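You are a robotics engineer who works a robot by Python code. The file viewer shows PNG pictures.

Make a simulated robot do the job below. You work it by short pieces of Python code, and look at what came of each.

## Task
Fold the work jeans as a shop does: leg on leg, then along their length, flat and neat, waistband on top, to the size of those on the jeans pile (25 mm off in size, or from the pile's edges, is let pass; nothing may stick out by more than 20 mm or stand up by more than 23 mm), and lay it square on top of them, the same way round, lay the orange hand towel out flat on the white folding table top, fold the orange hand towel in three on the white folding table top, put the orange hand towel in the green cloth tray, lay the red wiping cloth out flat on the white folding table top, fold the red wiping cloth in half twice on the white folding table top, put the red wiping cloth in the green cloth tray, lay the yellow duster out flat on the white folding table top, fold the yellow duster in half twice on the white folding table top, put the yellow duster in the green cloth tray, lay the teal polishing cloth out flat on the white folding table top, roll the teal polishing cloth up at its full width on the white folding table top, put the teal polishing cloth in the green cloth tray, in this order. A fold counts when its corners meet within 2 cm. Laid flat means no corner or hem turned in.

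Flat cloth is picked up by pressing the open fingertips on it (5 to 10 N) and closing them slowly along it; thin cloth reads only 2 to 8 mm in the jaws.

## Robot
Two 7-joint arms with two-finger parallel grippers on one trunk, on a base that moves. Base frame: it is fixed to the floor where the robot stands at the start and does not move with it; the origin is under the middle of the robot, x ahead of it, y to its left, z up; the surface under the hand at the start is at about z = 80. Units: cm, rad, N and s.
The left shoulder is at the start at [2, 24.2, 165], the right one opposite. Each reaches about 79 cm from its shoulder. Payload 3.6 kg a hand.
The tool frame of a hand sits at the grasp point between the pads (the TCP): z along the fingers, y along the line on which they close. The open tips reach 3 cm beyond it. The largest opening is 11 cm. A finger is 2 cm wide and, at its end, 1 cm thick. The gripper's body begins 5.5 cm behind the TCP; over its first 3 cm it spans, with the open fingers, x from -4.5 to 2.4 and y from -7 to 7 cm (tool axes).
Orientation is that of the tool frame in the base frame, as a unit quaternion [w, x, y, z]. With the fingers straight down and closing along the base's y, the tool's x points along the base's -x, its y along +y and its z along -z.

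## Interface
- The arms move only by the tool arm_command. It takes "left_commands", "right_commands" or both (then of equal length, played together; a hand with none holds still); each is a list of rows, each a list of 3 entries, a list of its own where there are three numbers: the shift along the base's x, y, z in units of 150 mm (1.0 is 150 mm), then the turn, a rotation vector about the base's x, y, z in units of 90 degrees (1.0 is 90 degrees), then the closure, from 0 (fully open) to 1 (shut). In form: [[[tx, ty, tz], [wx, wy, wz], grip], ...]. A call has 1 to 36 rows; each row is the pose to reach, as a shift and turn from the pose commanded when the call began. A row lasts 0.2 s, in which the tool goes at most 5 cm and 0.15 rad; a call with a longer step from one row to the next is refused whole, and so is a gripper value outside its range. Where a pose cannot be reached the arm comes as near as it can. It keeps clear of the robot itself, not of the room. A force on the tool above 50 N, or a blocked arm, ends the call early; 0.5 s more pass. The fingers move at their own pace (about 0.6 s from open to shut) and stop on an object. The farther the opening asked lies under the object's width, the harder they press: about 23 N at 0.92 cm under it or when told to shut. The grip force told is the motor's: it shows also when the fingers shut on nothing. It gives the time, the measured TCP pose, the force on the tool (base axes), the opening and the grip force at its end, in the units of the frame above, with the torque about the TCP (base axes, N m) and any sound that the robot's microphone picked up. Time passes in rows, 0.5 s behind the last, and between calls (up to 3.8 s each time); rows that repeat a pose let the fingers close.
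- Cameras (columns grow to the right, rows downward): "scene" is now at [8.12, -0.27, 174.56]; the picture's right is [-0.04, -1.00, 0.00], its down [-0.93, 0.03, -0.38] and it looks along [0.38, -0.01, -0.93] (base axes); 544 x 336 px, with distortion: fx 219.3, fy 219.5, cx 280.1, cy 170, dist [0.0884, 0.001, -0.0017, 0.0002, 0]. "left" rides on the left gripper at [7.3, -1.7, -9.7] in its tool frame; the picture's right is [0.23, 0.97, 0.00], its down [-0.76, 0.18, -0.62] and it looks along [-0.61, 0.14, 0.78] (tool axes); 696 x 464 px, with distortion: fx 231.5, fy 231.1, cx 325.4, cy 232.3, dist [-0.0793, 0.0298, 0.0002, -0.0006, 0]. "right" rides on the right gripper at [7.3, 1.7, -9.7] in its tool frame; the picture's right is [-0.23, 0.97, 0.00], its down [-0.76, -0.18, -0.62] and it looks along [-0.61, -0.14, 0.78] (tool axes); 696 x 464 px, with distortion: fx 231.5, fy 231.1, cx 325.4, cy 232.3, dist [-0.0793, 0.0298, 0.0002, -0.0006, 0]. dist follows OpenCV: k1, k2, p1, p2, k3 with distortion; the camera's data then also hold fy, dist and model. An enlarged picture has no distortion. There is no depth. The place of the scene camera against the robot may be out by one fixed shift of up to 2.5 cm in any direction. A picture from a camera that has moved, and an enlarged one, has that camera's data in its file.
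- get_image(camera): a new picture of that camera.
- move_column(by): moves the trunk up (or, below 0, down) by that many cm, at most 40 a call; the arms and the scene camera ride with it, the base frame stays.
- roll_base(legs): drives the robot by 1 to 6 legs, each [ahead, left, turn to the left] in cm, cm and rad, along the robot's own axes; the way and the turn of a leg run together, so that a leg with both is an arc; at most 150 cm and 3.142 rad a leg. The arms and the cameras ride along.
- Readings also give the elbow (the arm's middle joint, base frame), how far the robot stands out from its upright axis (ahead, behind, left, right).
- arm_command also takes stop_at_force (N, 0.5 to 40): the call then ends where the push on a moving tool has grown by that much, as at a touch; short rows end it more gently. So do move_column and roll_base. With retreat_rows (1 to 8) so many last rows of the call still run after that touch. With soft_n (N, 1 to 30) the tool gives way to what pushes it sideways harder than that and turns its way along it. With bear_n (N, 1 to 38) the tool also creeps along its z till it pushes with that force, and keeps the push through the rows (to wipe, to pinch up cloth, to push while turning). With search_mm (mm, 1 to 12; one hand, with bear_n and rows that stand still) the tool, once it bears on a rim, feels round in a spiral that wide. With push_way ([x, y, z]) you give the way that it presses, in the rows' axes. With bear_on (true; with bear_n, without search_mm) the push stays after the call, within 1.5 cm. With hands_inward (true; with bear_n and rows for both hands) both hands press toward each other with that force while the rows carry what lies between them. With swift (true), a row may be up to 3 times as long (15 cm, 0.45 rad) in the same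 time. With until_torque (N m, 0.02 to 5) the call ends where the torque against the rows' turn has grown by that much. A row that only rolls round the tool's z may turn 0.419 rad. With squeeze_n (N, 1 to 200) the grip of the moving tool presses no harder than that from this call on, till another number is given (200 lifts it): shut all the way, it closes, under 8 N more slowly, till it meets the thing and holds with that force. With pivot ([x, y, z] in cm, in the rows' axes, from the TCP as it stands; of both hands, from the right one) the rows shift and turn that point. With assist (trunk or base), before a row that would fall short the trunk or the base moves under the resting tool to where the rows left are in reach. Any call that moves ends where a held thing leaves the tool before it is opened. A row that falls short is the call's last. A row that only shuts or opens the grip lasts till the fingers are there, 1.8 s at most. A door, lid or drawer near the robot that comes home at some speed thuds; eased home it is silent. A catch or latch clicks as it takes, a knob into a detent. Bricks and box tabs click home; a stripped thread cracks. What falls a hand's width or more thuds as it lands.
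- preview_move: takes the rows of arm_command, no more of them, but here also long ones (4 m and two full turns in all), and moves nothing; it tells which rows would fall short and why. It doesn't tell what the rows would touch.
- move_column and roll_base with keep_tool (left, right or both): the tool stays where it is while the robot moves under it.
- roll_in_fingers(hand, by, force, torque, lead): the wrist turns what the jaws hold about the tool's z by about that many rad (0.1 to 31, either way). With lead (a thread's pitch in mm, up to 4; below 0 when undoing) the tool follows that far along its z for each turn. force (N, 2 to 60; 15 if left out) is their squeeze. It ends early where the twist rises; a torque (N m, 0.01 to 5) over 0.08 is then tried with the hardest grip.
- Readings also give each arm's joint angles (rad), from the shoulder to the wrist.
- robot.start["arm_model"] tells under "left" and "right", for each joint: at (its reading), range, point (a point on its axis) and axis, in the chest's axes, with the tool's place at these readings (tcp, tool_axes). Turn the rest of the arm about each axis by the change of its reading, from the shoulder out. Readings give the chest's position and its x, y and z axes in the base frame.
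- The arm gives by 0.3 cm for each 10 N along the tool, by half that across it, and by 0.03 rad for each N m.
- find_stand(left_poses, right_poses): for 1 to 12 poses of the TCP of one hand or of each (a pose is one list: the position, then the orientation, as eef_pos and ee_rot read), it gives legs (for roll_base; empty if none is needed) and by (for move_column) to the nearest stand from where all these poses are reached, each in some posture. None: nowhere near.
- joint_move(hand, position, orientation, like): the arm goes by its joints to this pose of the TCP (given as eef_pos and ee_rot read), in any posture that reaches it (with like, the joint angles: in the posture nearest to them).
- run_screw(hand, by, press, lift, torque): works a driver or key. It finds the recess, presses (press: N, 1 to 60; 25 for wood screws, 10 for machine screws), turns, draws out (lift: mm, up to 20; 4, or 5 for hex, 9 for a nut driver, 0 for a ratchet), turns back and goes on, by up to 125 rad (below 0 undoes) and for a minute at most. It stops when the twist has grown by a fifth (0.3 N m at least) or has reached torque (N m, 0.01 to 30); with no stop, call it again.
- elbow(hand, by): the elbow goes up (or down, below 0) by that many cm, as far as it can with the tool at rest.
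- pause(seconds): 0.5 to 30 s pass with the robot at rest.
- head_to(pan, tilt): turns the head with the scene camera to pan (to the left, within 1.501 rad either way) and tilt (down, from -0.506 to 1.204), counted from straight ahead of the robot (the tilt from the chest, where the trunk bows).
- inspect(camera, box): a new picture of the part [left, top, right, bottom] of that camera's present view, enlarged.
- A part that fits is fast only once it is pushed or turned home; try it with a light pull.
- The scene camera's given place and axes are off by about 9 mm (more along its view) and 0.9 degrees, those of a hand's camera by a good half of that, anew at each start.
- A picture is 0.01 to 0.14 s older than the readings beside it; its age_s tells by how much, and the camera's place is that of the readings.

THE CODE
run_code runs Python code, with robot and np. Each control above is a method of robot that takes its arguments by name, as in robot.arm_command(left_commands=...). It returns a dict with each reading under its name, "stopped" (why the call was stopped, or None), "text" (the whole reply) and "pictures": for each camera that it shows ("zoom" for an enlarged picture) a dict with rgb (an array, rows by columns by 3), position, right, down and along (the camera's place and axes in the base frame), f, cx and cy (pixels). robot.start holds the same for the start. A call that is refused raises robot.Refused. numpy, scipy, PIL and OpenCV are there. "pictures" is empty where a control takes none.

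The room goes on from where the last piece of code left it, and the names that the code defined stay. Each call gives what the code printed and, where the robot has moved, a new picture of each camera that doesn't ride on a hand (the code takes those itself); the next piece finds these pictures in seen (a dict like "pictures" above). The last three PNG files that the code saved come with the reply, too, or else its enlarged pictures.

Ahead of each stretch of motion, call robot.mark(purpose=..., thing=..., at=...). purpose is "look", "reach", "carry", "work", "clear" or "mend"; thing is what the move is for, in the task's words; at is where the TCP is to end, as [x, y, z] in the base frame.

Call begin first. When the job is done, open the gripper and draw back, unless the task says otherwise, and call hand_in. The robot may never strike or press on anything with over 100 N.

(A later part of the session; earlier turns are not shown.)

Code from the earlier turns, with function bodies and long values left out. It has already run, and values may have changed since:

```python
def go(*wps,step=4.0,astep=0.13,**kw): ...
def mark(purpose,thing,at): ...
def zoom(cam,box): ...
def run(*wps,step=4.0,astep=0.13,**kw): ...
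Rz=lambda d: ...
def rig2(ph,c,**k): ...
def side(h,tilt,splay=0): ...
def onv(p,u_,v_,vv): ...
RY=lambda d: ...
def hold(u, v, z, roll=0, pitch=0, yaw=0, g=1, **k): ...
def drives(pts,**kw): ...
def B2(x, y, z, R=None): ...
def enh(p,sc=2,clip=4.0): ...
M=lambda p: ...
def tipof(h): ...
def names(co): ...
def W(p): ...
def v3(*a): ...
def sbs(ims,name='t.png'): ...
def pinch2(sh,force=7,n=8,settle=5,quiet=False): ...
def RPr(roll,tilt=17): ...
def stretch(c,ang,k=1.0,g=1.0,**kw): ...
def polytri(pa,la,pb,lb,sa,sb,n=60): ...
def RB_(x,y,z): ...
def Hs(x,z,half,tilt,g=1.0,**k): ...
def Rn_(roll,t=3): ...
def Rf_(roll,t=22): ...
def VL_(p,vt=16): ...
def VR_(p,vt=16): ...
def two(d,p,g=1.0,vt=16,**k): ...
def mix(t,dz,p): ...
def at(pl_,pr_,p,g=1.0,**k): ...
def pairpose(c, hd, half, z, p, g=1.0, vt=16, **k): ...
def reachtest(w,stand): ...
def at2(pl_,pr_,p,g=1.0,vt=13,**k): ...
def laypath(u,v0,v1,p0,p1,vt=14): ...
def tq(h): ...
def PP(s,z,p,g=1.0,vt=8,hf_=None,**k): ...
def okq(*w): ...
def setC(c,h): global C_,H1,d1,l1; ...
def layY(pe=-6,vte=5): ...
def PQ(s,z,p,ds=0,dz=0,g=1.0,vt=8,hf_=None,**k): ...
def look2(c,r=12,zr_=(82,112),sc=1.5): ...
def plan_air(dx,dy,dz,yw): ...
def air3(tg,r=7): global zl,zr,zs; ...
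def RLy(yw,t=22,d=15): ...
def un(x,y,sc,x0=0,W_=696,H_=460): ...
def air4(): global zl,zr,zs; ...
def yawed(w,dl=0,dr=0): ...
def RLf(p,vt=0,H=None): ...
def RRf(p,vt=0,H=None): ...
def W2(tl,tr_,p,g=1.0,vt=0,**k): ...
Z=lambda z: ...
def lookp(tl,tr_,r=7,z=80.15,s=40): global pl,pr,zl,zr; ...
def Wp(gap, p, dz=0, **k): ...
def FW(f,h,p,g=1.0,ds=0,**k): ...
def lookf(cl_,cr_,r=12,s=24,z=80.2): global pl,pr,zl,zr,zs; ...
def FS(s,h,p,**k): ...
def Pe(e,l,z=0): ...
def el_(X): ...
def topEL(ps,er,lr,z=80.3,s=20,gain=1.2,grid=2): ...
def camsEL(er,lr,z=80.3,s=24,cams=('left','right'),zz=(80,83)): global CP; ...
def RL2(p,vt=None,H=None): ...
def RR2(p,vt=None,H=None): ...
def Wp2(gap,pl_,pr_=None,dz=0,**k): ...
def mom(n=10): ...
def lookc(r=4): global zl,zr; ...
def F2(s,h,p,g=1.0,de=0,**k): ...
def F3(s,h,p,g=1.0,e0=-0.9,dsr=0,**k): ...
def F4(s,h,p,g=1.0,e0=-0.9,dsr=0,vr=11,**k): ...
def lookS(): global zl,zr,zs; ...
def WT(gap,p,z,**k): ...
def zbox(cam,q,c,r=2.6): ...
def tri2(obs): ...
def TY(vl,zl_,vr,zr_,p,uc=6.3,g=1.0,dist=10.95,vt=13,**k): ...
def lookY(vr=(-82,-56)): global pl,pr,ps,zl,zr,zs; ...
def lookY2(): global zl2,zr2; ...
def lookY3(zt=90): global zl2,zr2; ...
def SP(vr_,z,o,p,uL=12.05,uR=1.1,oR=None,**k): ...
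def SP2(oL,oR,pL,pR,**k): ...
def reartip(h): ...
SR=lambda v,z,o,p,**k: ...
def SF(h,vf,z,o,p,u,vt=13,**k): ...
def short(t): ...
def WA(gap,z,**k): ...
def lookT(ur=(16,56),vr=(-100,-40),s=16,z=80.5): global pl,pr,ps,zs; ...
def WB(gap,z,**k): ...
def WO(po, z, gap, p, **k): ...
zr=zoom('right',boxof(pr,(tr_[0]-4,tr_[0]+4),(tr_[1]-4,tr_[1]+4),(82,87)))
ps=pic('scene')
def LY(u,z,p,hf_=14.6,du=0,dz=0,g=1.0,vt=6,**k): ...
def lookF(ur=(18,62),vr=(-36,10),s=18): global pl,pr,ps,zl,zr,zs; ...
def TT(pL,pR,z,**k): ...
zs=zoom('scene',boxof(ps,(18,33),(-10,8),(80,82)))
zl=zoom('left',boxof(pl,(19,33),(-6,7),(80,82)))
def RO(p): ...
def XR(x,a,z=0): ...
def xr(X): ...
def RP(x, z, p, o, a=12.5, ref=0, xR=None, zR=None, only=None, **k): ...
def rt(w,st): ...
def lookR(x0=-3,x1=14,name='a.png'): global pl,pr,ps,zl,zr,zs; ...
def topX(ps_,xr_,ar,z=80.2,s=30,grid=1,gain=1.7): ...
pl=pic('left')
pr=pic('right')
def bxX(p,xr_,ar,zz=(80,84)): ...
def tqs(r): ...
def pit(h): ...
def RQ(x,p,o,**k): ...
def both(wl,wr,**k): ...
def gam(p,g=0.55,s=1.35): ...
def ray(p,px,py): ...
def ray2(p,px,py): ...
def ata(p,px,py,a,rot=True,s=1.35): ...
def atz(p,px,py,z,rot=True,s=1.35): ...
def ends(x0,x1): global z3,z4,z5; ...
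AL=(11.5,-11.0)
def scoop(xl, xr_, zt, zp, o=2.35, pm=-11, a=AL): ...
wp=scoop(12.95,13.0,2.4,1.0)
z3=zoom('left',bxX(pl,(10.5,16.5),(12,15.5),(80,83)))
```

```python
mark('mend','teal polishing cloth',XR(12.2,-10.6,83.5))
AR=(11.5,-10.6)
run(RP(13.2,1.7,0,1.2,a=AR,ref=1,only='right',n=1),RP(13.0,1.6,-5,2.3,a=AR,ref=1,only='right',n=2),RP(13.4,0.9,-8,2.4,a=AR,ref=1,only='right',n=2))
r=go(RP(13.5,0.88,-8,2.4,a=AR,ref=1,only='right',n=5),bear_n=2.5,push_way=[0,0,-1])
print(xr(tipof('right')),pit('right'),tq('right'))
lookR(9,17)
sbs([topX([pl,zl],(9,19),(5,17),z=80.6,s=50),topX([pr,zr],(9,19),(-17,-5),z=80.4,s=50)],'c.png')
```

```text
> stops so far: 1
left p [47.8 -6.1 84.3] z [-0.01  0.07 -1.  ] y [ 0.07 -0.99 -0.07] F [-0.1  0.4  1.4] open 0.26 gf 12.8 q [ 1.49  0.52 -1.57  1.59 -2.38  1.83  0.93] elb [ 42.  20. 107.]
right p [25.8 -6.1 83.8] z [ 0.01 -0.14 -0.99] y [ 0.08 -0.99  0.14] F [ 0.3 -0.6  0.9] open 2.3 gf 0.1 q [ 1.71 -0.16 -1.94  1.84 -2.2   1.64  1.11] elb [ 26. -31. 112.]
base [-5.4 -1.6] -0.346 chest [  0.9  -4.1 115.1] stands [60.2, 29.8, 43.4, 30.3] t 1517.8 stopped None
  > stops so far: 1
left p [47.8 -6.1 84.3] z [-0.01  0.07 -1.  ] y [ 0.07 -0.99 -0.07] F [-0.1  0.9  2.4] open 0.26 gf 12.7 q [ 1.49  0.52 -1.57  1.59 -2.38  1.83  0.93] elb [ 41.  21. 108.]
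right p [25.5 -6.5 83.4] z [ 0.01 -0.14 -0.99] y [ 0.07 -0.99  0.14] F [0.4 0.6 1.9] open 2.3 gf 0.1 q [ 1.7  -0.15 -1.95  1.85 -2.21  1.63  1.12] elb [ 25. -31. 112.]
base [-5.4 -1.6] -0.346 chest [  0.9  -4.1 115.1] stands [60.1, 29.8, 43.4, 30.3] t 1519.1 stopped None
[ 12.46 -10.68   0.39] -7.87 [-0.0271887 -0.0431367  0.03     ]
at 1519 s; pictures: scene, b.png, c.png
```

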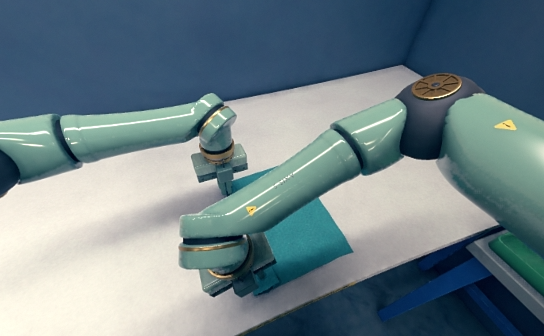

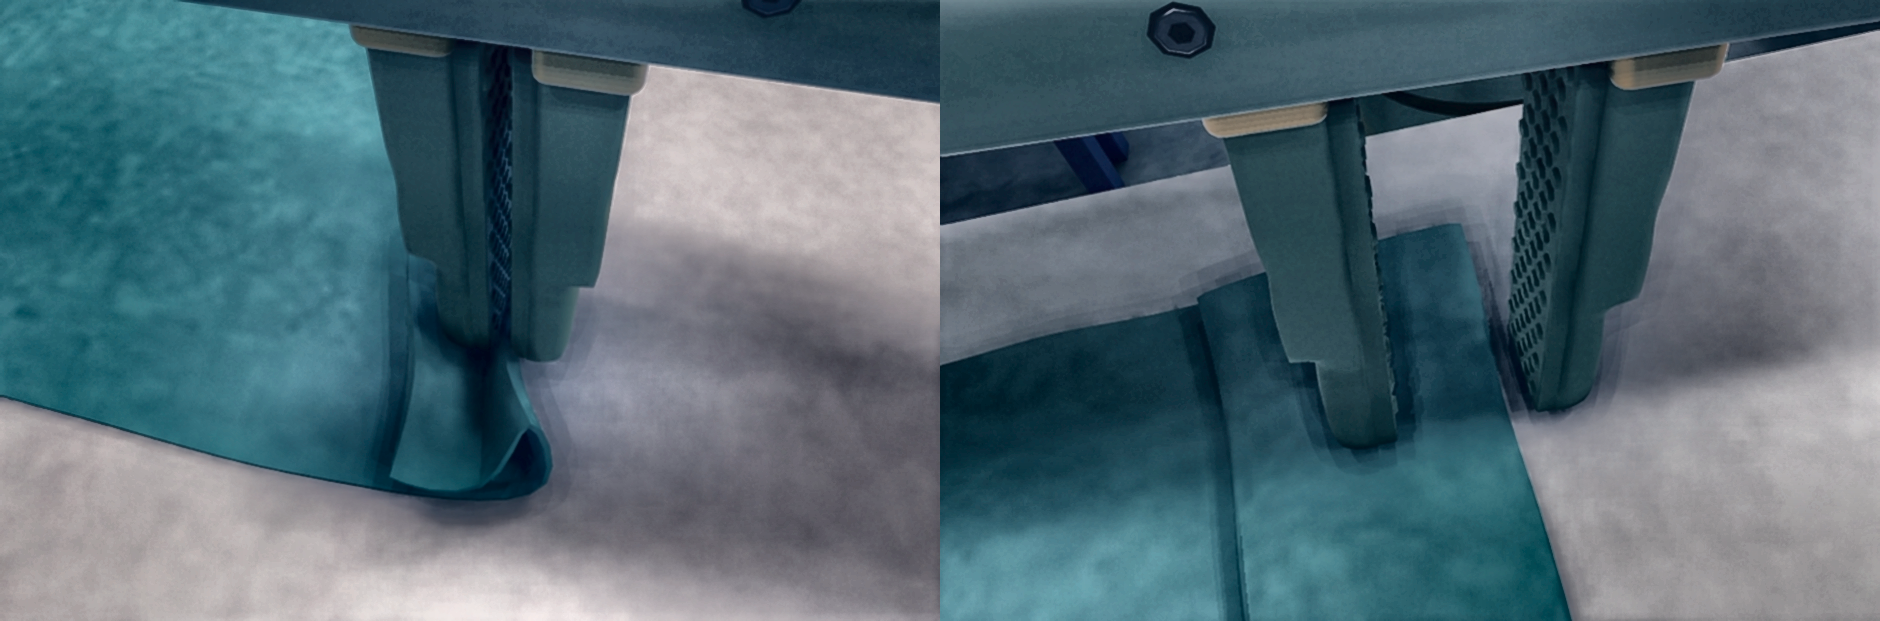

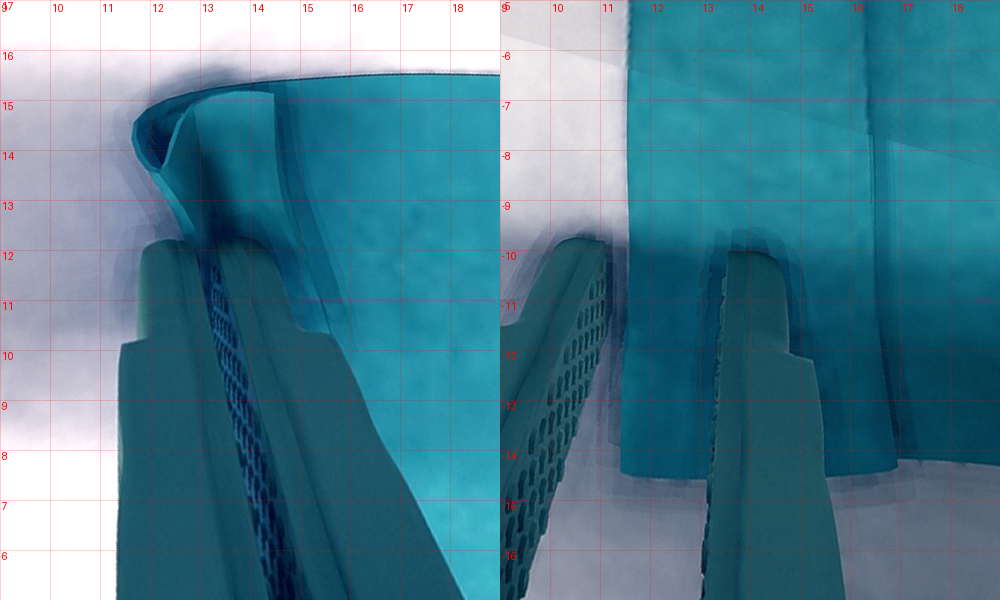

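```python
AR=(11.5,-10.68)
def Q(x,z,p,o_,**k): return RP(x,z,p,o_,a=AR,only='right',**k)
run(Q(13.6,0.55,-8.5,1.8,ref=1,n=3),Q(13.6,0.6,4,1.35,ref=1,n=3),Q(13.3,0.62,4,0,n=4),Q(13.3,0.62,4,0,n=1))
print(xr(tipof('right')),pit('right'),tq('right'))
lookR(9,17)
```

```text
> stops so far: 1
left p [47.8 -6.1 84.3] z [-0.01  0.07 -1.  ] y [ 0.07 -0.99 -0.07] F [-0.4  0.3  1.7] open 0.26 gf 13.1 q [ 1.49  0.52 -1.57  1.59 -2.38  1.83  0.93] elb [ 41.  20. 107.]
right p [25.6 -7.8 83.6] z [-0.    0.07 -1.  ] y [ 0.07 -0.99 -0.07] F [-0.4  0.7  4.2] open 0.0 gf 18.1 q [ 1.65  0.04 -1.89  1.97 -2.24  1.48  1.12] elb [ 24. -37. 111.]
base [-5.4 -1.6] -0.346 chest [  0.9  -4.1 115.1] stands [60.1, 29.8, 43.4, 30.4] t 1522.0 stopped None
[ 13.06 -10.67   0.63] 3.82 [-0.02802371  0.01070848  0.03      ]
at 1522 s; pictures: scene, b.png, c.png
```

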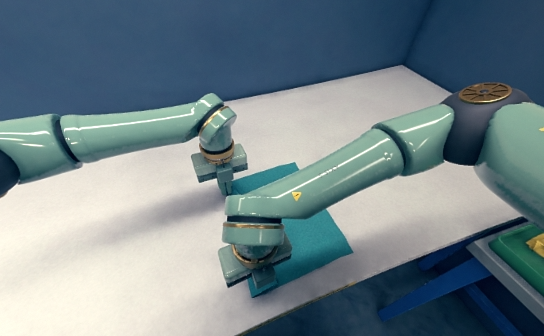

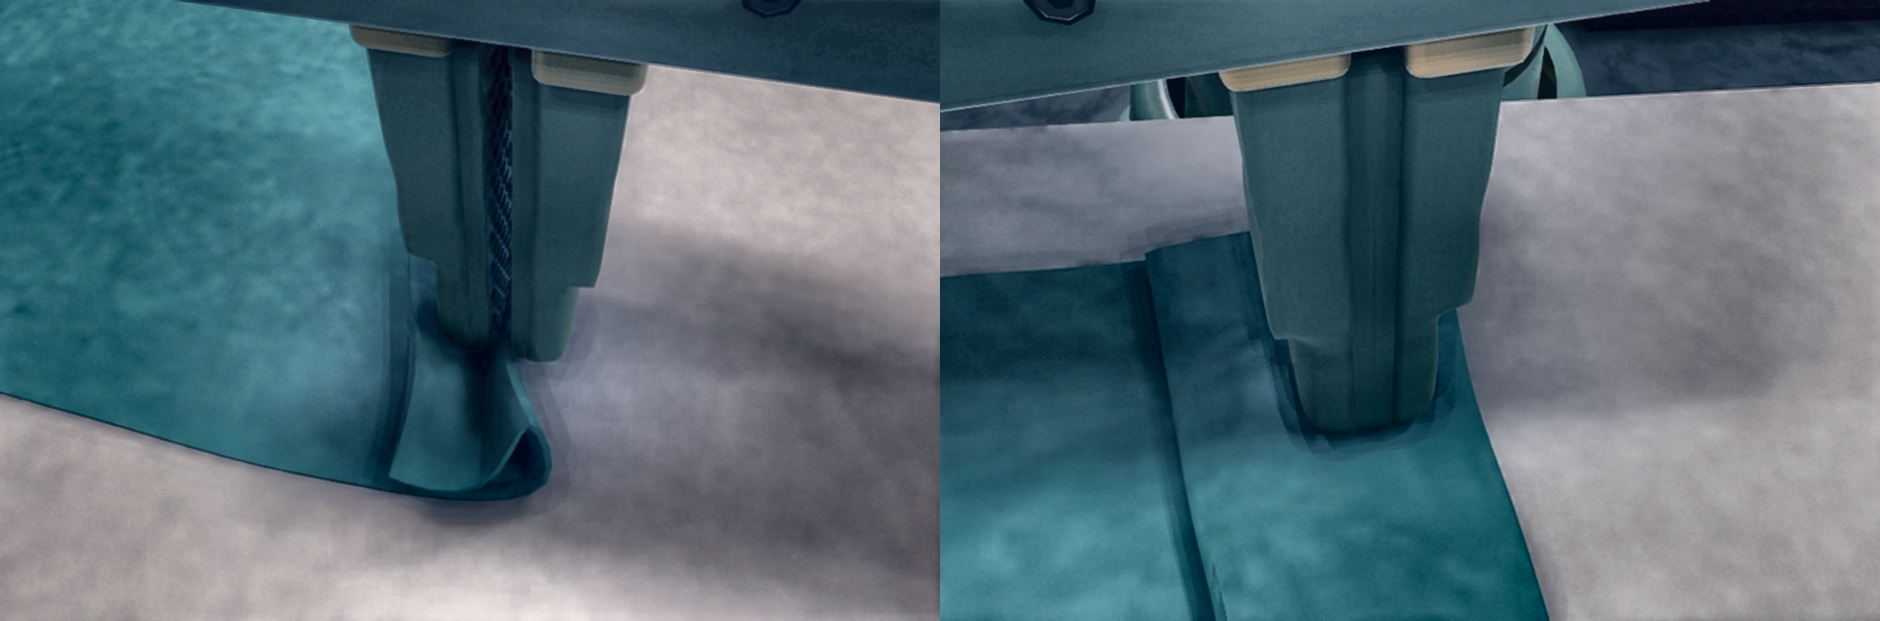

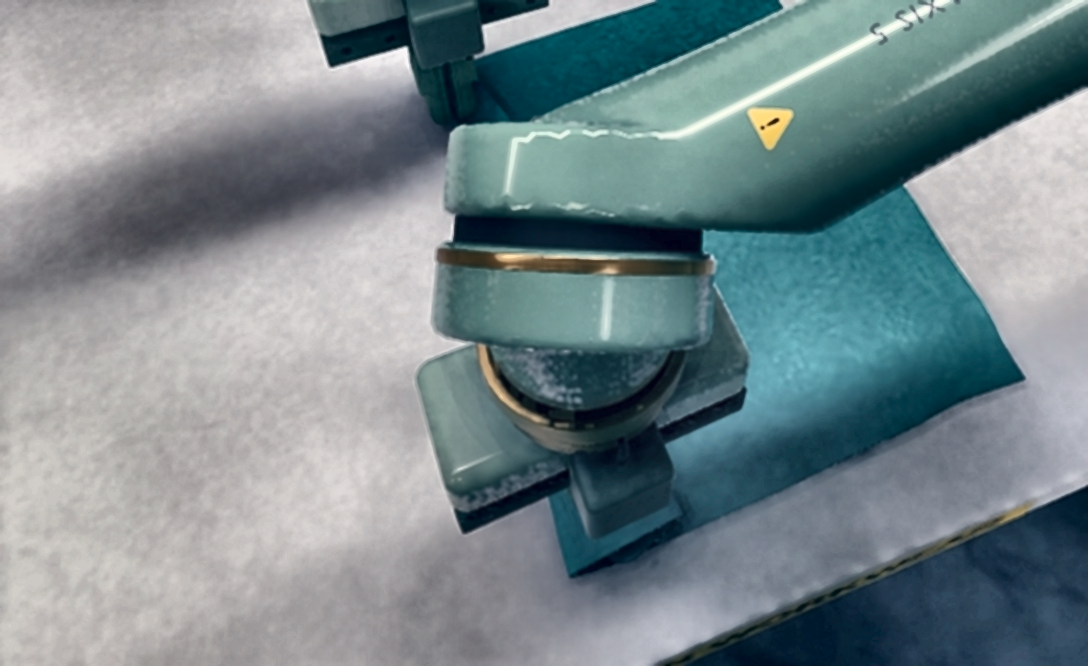

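```python
mark('mend','teal polishing cloth',XR(14.3,-10.7,83.5))
run(Q(13.4,1.7,0,1.0,ref=1,n=2),Q(14.7,1.6,-5.5,2.8,ref=1,n=2),Q(14.7,0.85,-5.5,2.8,ref=1,n=2))
r=go(Q(14.7,0.85,-5.5,2.8,ref=1,n=5),bear_n=7,push_way=[0,0,-1])
print(xr(tipof('right')),pit('right'),tq('right'))
lookR(9,17)
sbs([topX([pl,zl],(9,19),(5,17),z=80.6,s=50),topX([pr,zr],(9,19),(-17,-5),z=80.3,s=50)],'c.png')
```

```text
> stops so far: 1
left p [47.8 -6.1 84.3] z [-0.01  0.07 -1.  ] y [ 0.07 -0.99 -0.07] F [-0.2  0.2  1.6] open 0.26 gf 12.6 q [ 1.49  0.52 -1.57  1.59 -2.38  1.83  0.93] elb [ 41.  21. 108.]
right p [25.7 -7.6 83.7] z [ 0.01 -0.09 -1.  ] y [ 0.07 -0.99  0.09] F [ 0.2 -0.6 -0.1] open 2.77 gf 0.0 q [ 1.7  -0.08 -1.94  1.9  -2.22  1.6   1.12] elb [ 25. -33. 112.]
base [-5.4 -1.6] -0.346 chest [  0.9  -4.1 115.1] stands [60.2, 29.8, 43.4, 29.9] t 1523.6 stopped None
  > stops so far: 1
left p [47.8 -6.1 84.3] z [-0.01  0.07 -1.  ] y [ 0.07 -0.99 -0.07] F [0.3 0.1 2.3] open 0.26 gf 12.1 q [ 1.49  0.52 -1.57  1.59 -2.38  1.83  0.93] elb [ 42.  21. 108.]
right p [25.6 -7.7 83.4] z [ 0.01 -0.1  -0.99] y [ 0.07 -0.99  0.1 ] F [ 0.6 -0.8  6.2] open 2.82 gf 0.4 q [ 1.7  -0.09 -1.95  1.89 -2.22  1.6   1.12] elb [ 25. -33. 112.]
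base [-5.4 -1.6] -0.346 chest [  0.8  -4.2 115.2] stands [60.1, 29.8, 43.4, 30.0] t 1524.8 stopped None
[ 13.47 -10.65   0.43] -6.01 [-0.13928355 -0.00030278  0.        ]
at 1525 s; pictures: scene, b.png, c.png
```

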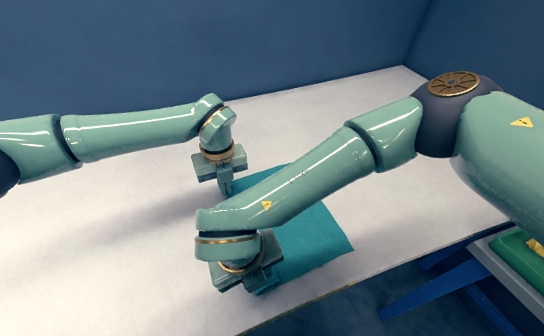

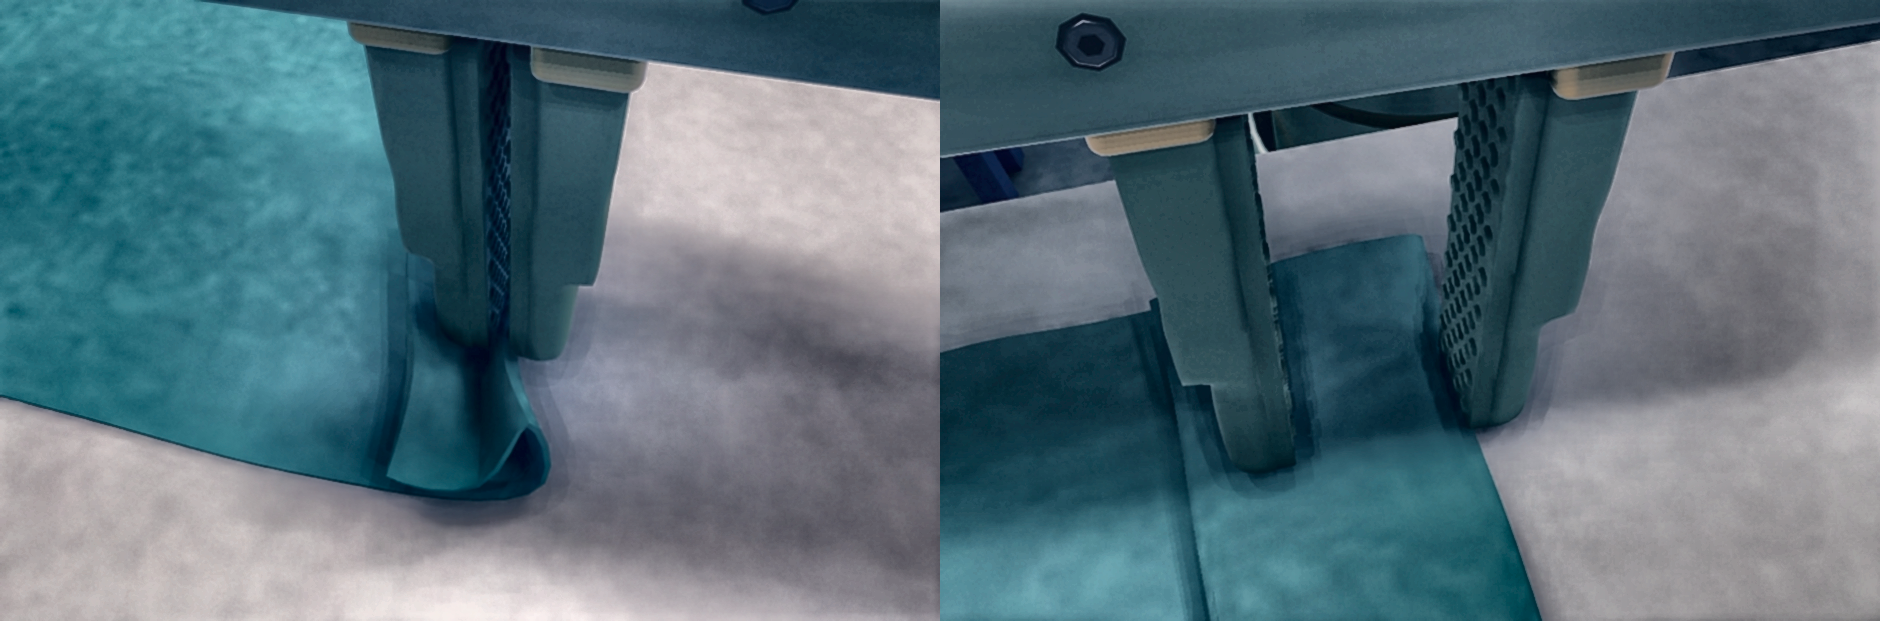

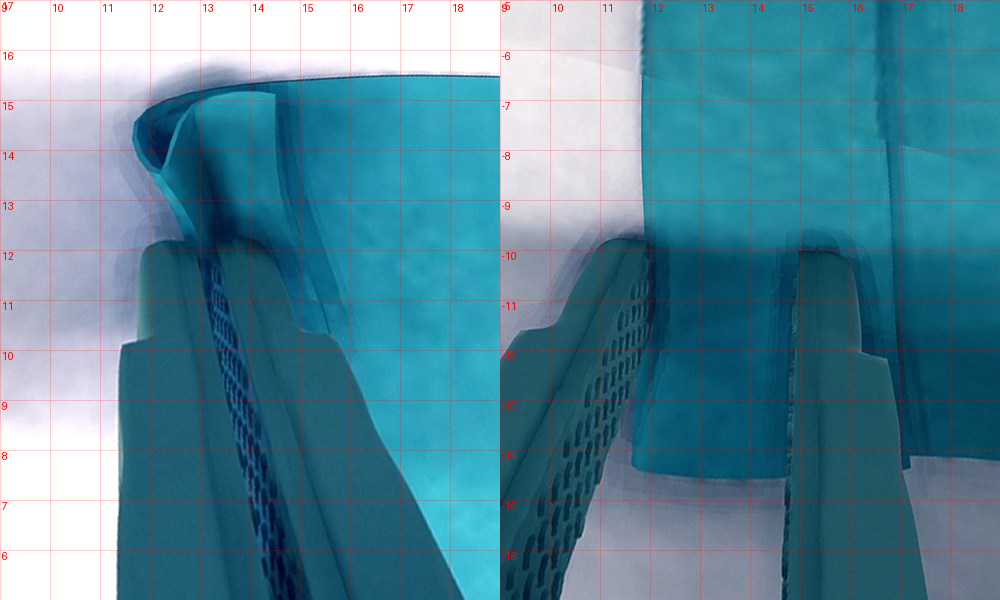

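```python
AR=(11.5,-10.65)
r=go(Q(14.87,0.575,-9.3,2.8,ref=1,n=3),Q(14.87,0.575,-11.8,2.1,ref=1,n=3),Q(14.87,0.575,-13.5,1.5,ref=1,n=3),bear_n=8,push_way=[0,0,-1])
print(xr(tipof('right')),pit('right'),tq('right'))
lookR(10,18)
```

```text
> stops so far: 1
left p [47.8 -6.1 84.3] z [-0.01  0.07 -1.  ] y [ 0.07 -0.99 -0.07] F [0.1 0.1 3.3] open 0.26 gf 12.8 q [ 1.49  0.52 -1.57  1.59 -2.38  1.83  0.93] elb [ 42.  21. 108.]
right p [25.5 -7.8 83.3] z [ 0.01 -0.22 -0.98] y [ 0.07 -0.97  0.22] F [-1.7  4.   4.9] open 1.47 gf 1.3 q [ 1.74 -0.18 -1.98  1.83 -2.19  1.68  1.11] elb [ 26. -30. 113.]
base [-5.4 -1.6] -0.346 chest [  0.8  -4.2 115.2] stands [60.1, 29.8, 43.4, 30.3] t 1527.0 stopped None
[ 13.98 -10.79   0.41] -12.77 [0.17581349 0.03986998 0.03      ]
at 1527 s; pictures: scene, b.png, c.png
```

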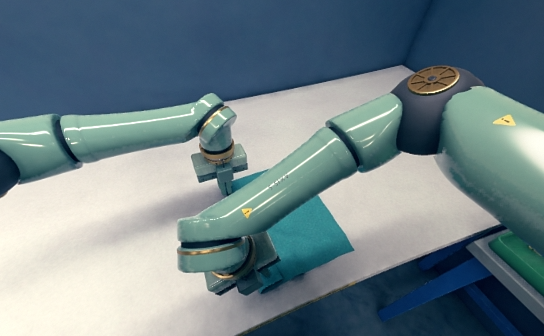

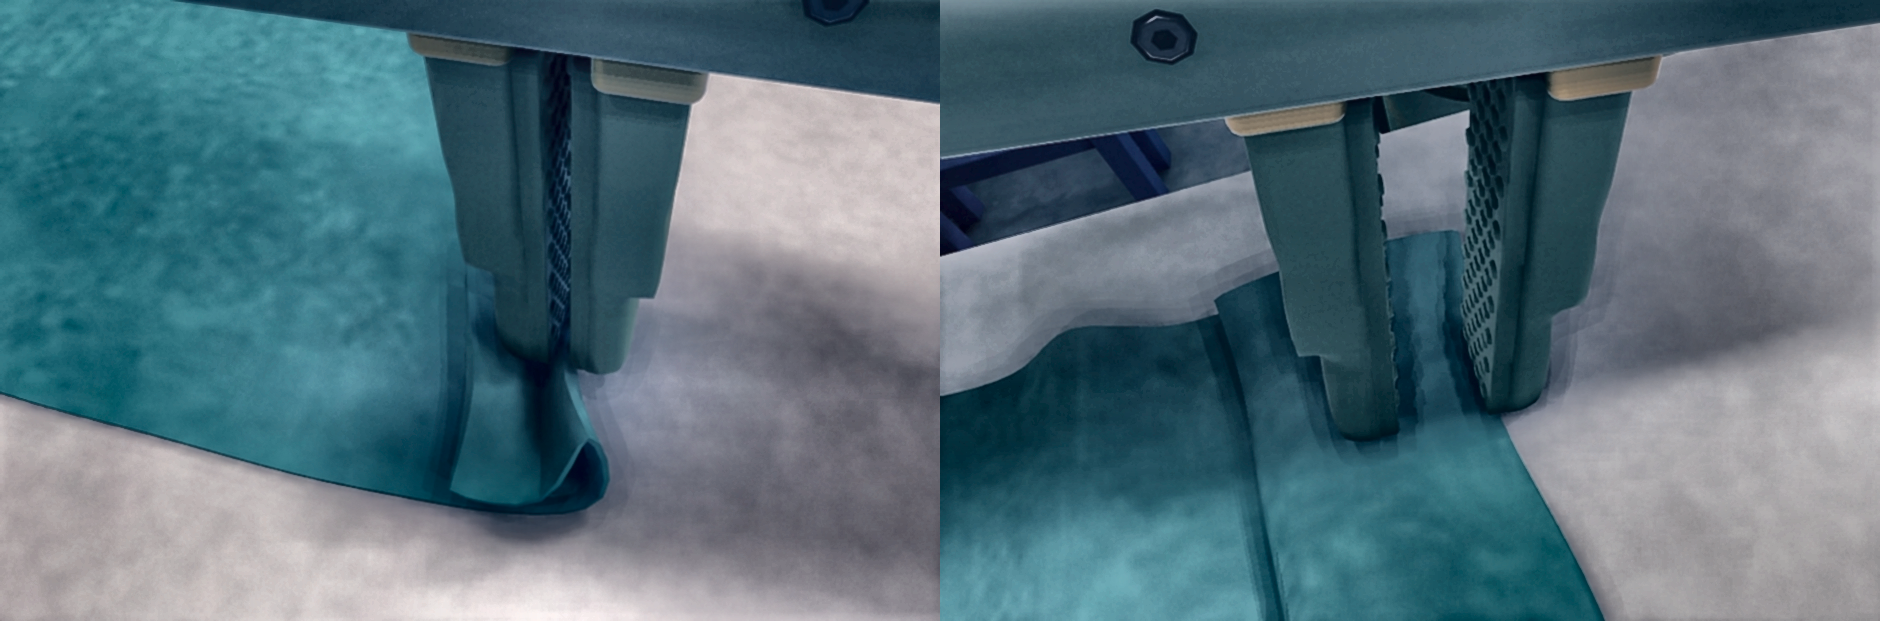

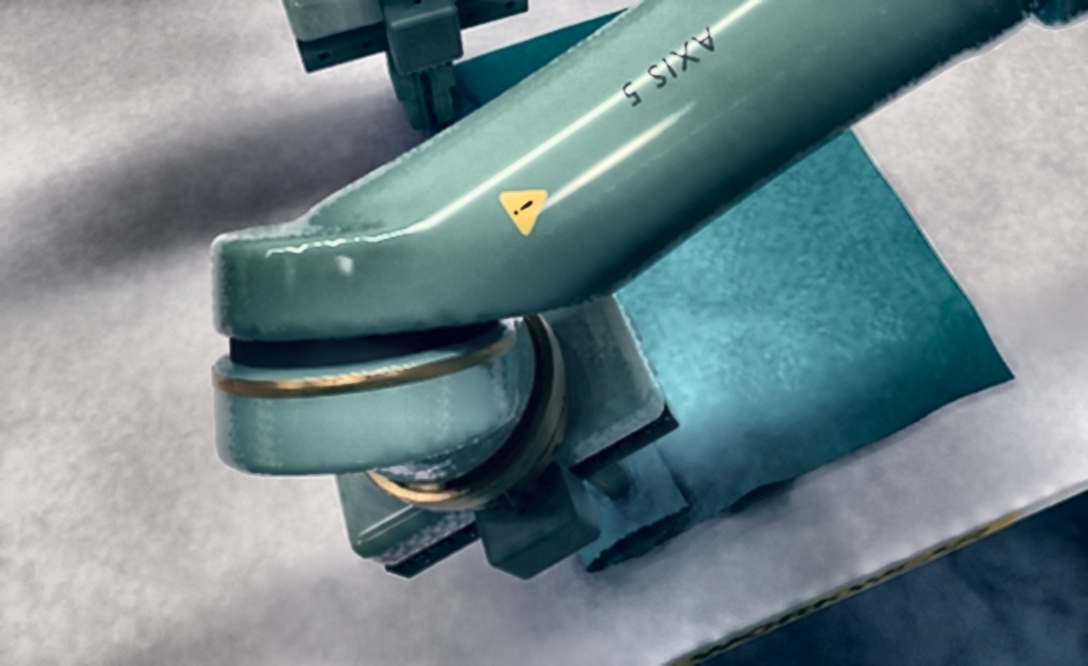

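```python
AR=(11.5,-10.79)
t_=xr(tipof('right')); xt=t_[0]-0.735*np.cos(np.radians(12.8)); zt=t_[2]-0.735*np.sin(np.radians(12.8)); print(xt,zt)
r=go(Q(xt,zt,-13,3.2,ref=-1,n=2),Q(xt,zt,-10,5.7,ref=-1,n=3),Q(xt,zt-0.05,-1.8,5.7,ref=-1,n=3),bear_n=4,push_way=[0,0,-1])
print(xr(tipof('right')),pit('right'),tq('right'))
lookR(10,21)
sbs([topX([pl,zl],(9,21),(5,17),z=80.6,s=50),topX([pr,zr],(9,21),(-17,-5),z=80.3,s=50)],'c.png')
```

```text
13.263265224585412 0.2471618542496915
  > stops so far: 1
left p [47.8 -6.1 84.3] z [-0.01  0.07 -1.  ] y [ 0.07 -0.99 -0.07] F [0.3 0.4 2. ] open 0.26 gf 12.0 q [ 1.49  0.52 -1.57  1.59 -2.38  1.83  0.93] elb [ 42.  21. 108.]
right p [ 25.7 -10.7  83.4] z [ 0.   -0.04 -1.  ] y [ 0.08 -1.    0.04] F [-0.2  0.7  2.6] open 5.75 gf 0.5 q [ 1.7   0.05 -1.95  1.98 -2.23  1.53  1.1 ] elb [ 24. -37. 112.]
base [-5.4 -1.6] -0.346 chest [  0.9  -4.3 115.2] stands [60.2, 29.8, 43.4, 30.6] t 1529.1 stopped None
[ 16.33 -10.81   0.42] -2.2 [0.04230168 0.02665647 0.        ]
at 1529 s; pictures: scene, b.png, c.png
```

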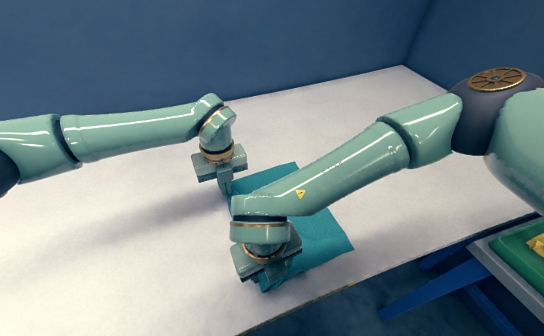

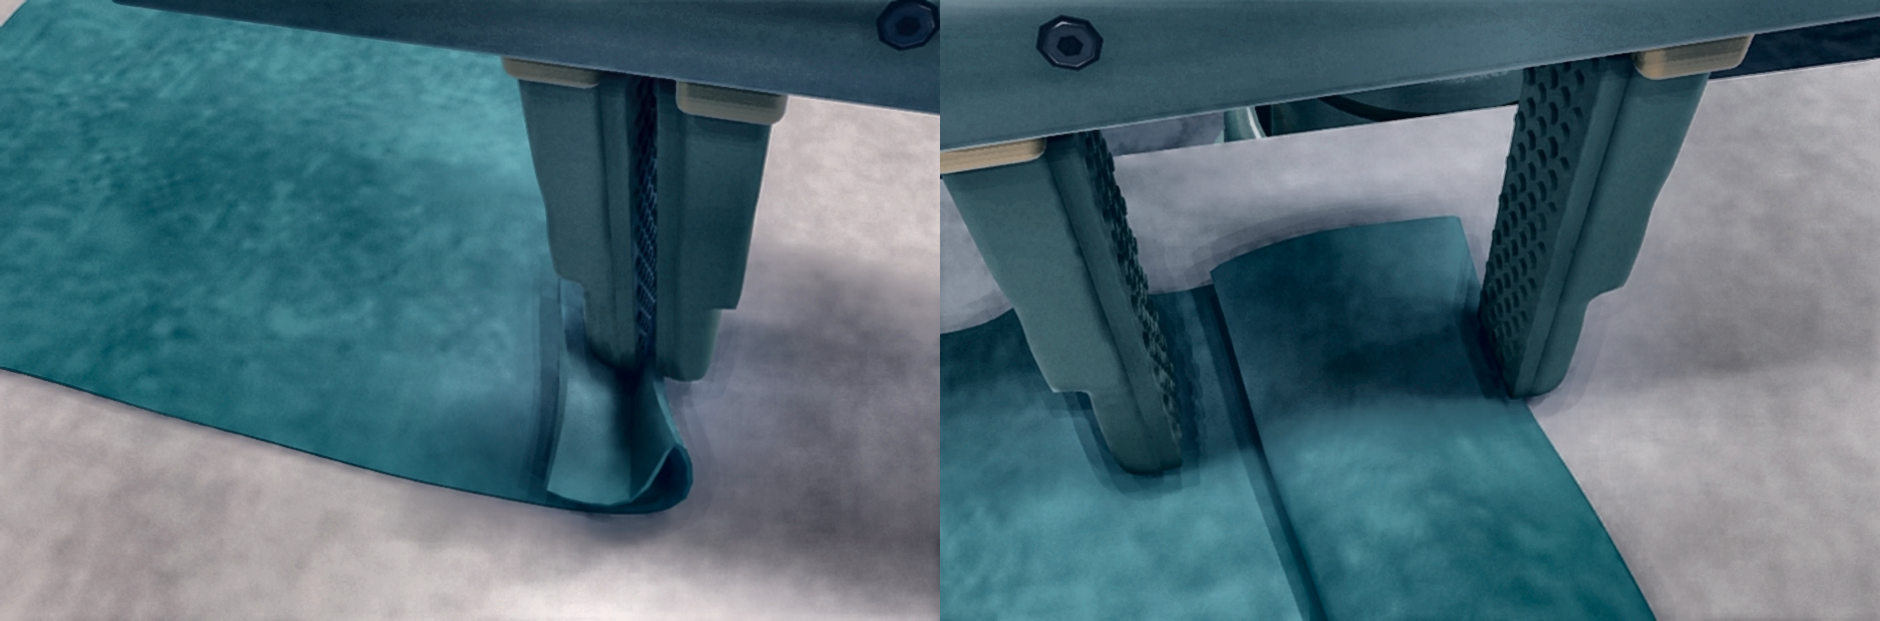

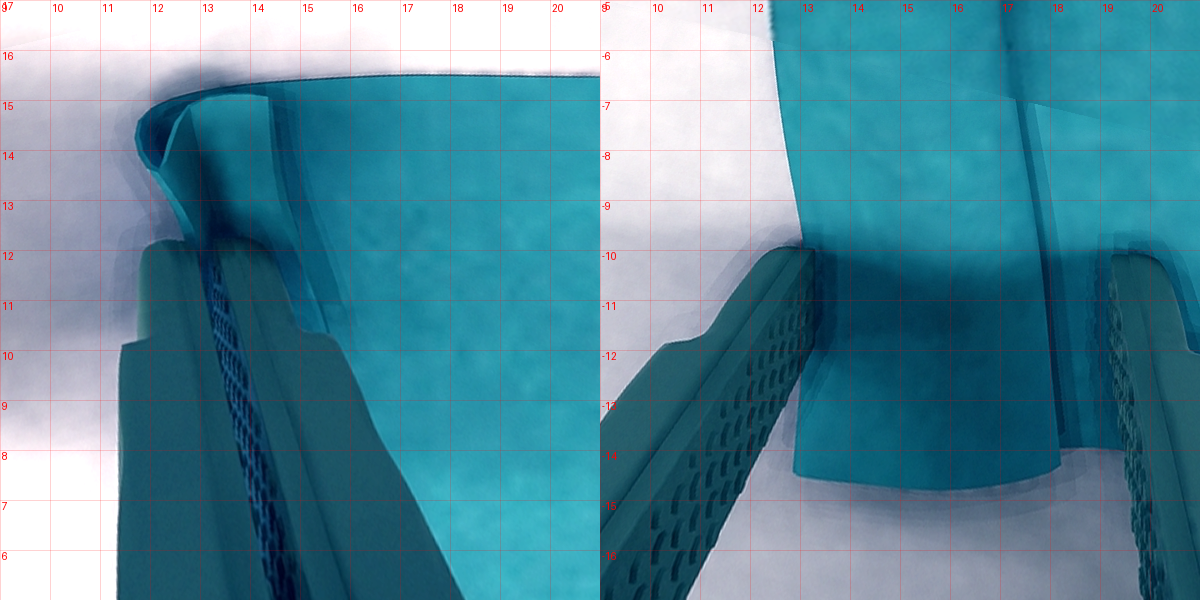

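```python
mark('work','teal polishing cloth',XR(13.4,-10.8,83.4))
r=go(Q(13.3,0.3,-0.4,5.2,ref=-1,n=2),Q(12.9,0.3,-0.6,3.8,ref=-1,n=3),Q(12.4,0.3,-1,2.2,ref=-1,n=4),bear_n=3.5,push_way=[0,0,-1])
print(xr(tipof('right')),pit('right'),tq('right'))
lookR(10,18)
sbs([topX([pl,zl],(9,21),(5,17),z=80.6,s=50),topX([pr,zr],(9,21),(-17,-5),z=80.3,s=50)],'a.png')
```

```text
> stops so far: 1
left p [47.8 -6.1 84.3] z [-0.01  0.07 -1.  ] y [ 0.07 -0.99 -0.07] F [-0.5  0.7  2.7] open 0.26 gf 12.6 q [ 1.49  0.52 -1.57  1.59 -2.38  1.83  0.93] elb [ 42.  21. 108.]
right p [25.6 -8.  83.2] z [ 0.01 -0.02 -1.  ] y [ 0.07 -1.    0.02] F [ 0.4 -0.6  2.7] open 2.2 gf 0.1 q [ 1.67 -0.02 -1.93  1.94 -2.23  1.53  1.13] elb [ 24. -35. 112.]
base [-5.4 -1.6] -0.346 chest [  0.9  -4.2 115.2] stands [60.1, 29.8, 43.4, 30.2] t 1531.3 stopped None
[ 13.54 -10.73   0.23] -0.91 [-0.00356949 -0.00934124 -0.01      ]
at 1531 s; pictures: scene, b.png, c.png, a.png
```

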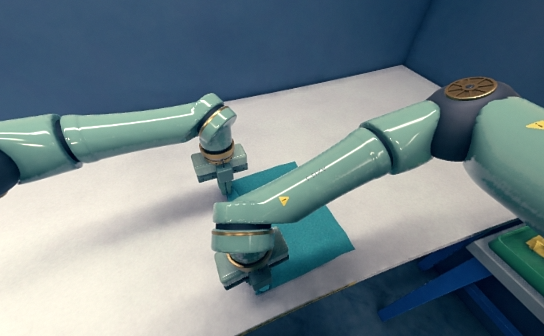

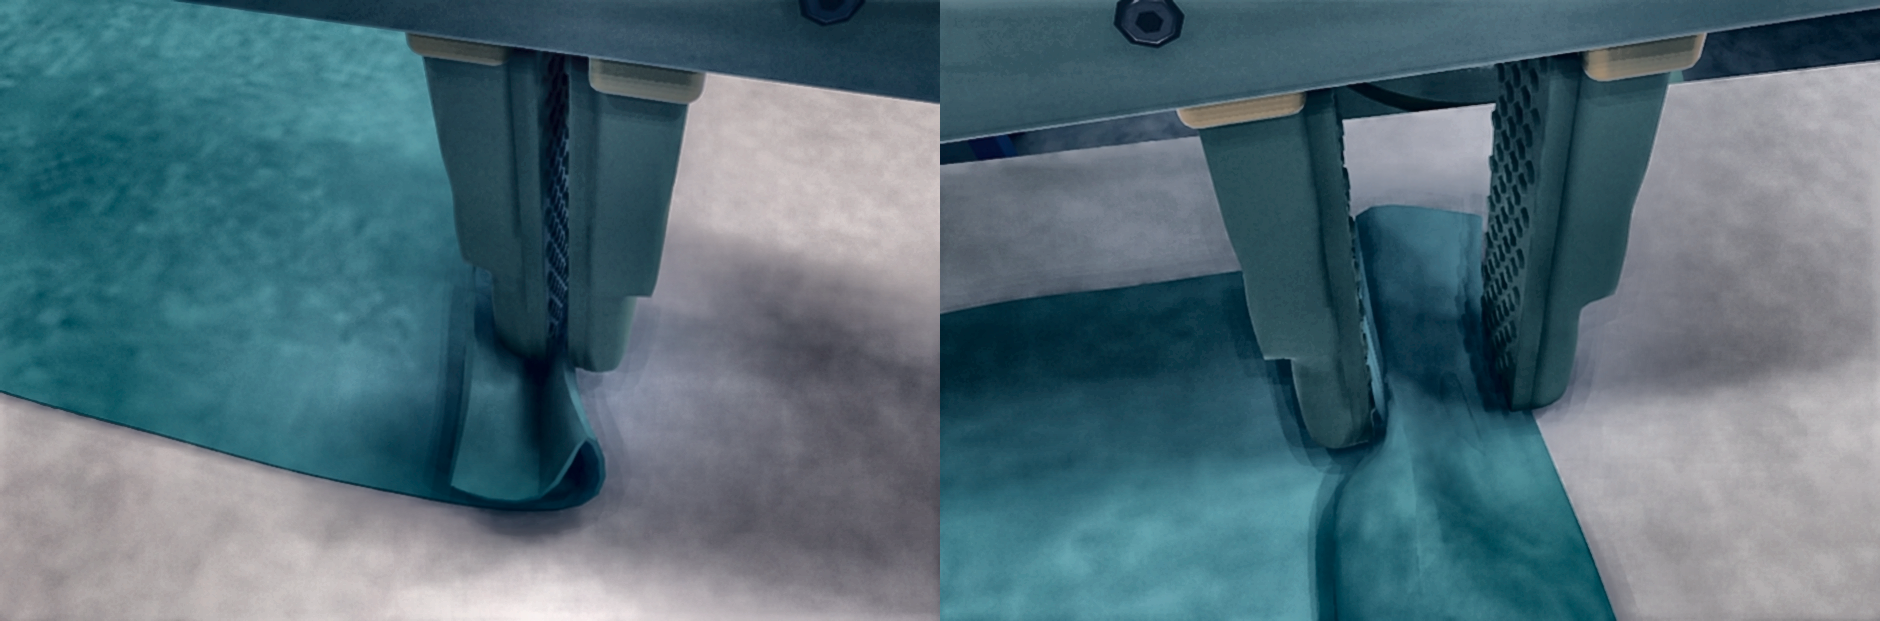

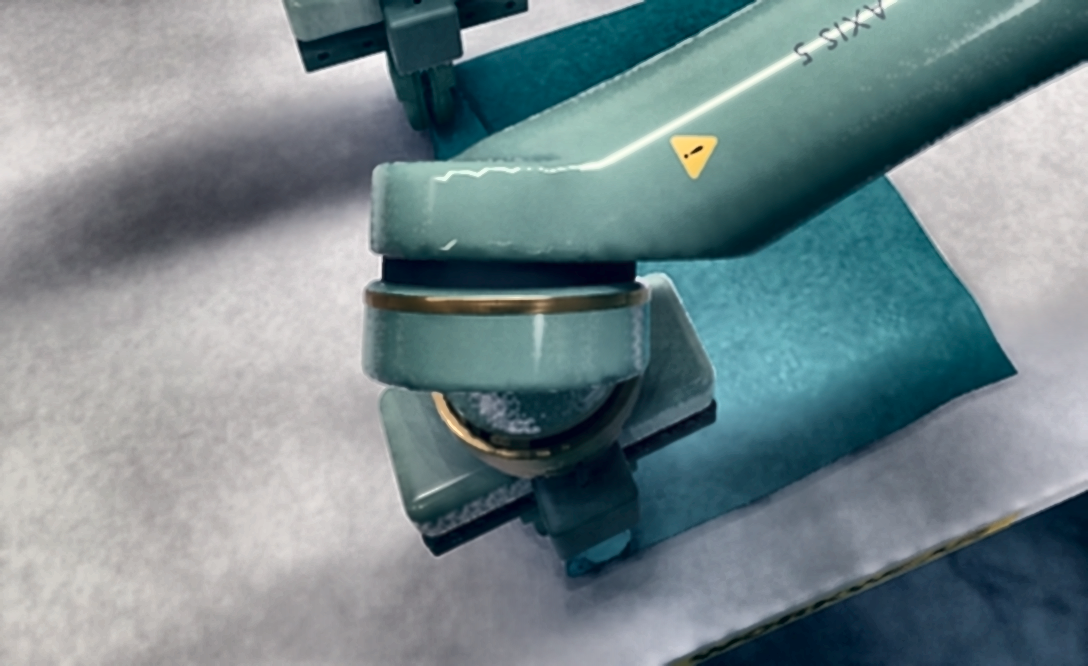

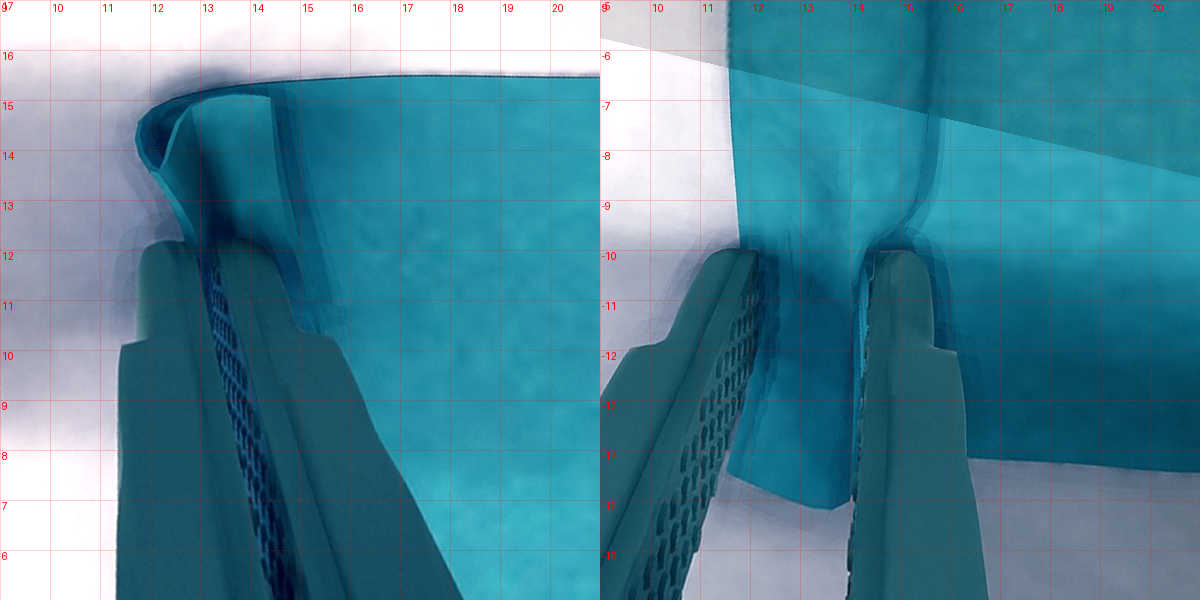

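```python
z4=zoom('right',bxX(pr,(11.5,16.5),(-13.5,-7),(80,82.5))); z5=zoom('scene',bxX(ps,(11,17),(-15.5,-12.5),(80,82)))
enh(z4,2.4,5).rotate(180).save('b.png'); enh(z5,2,4).save('c.png'); print(xr(pr['position']))
```

```text
[14.78 -2.92 13.77]
at 1531 s; pictures: b.png, c.png
```

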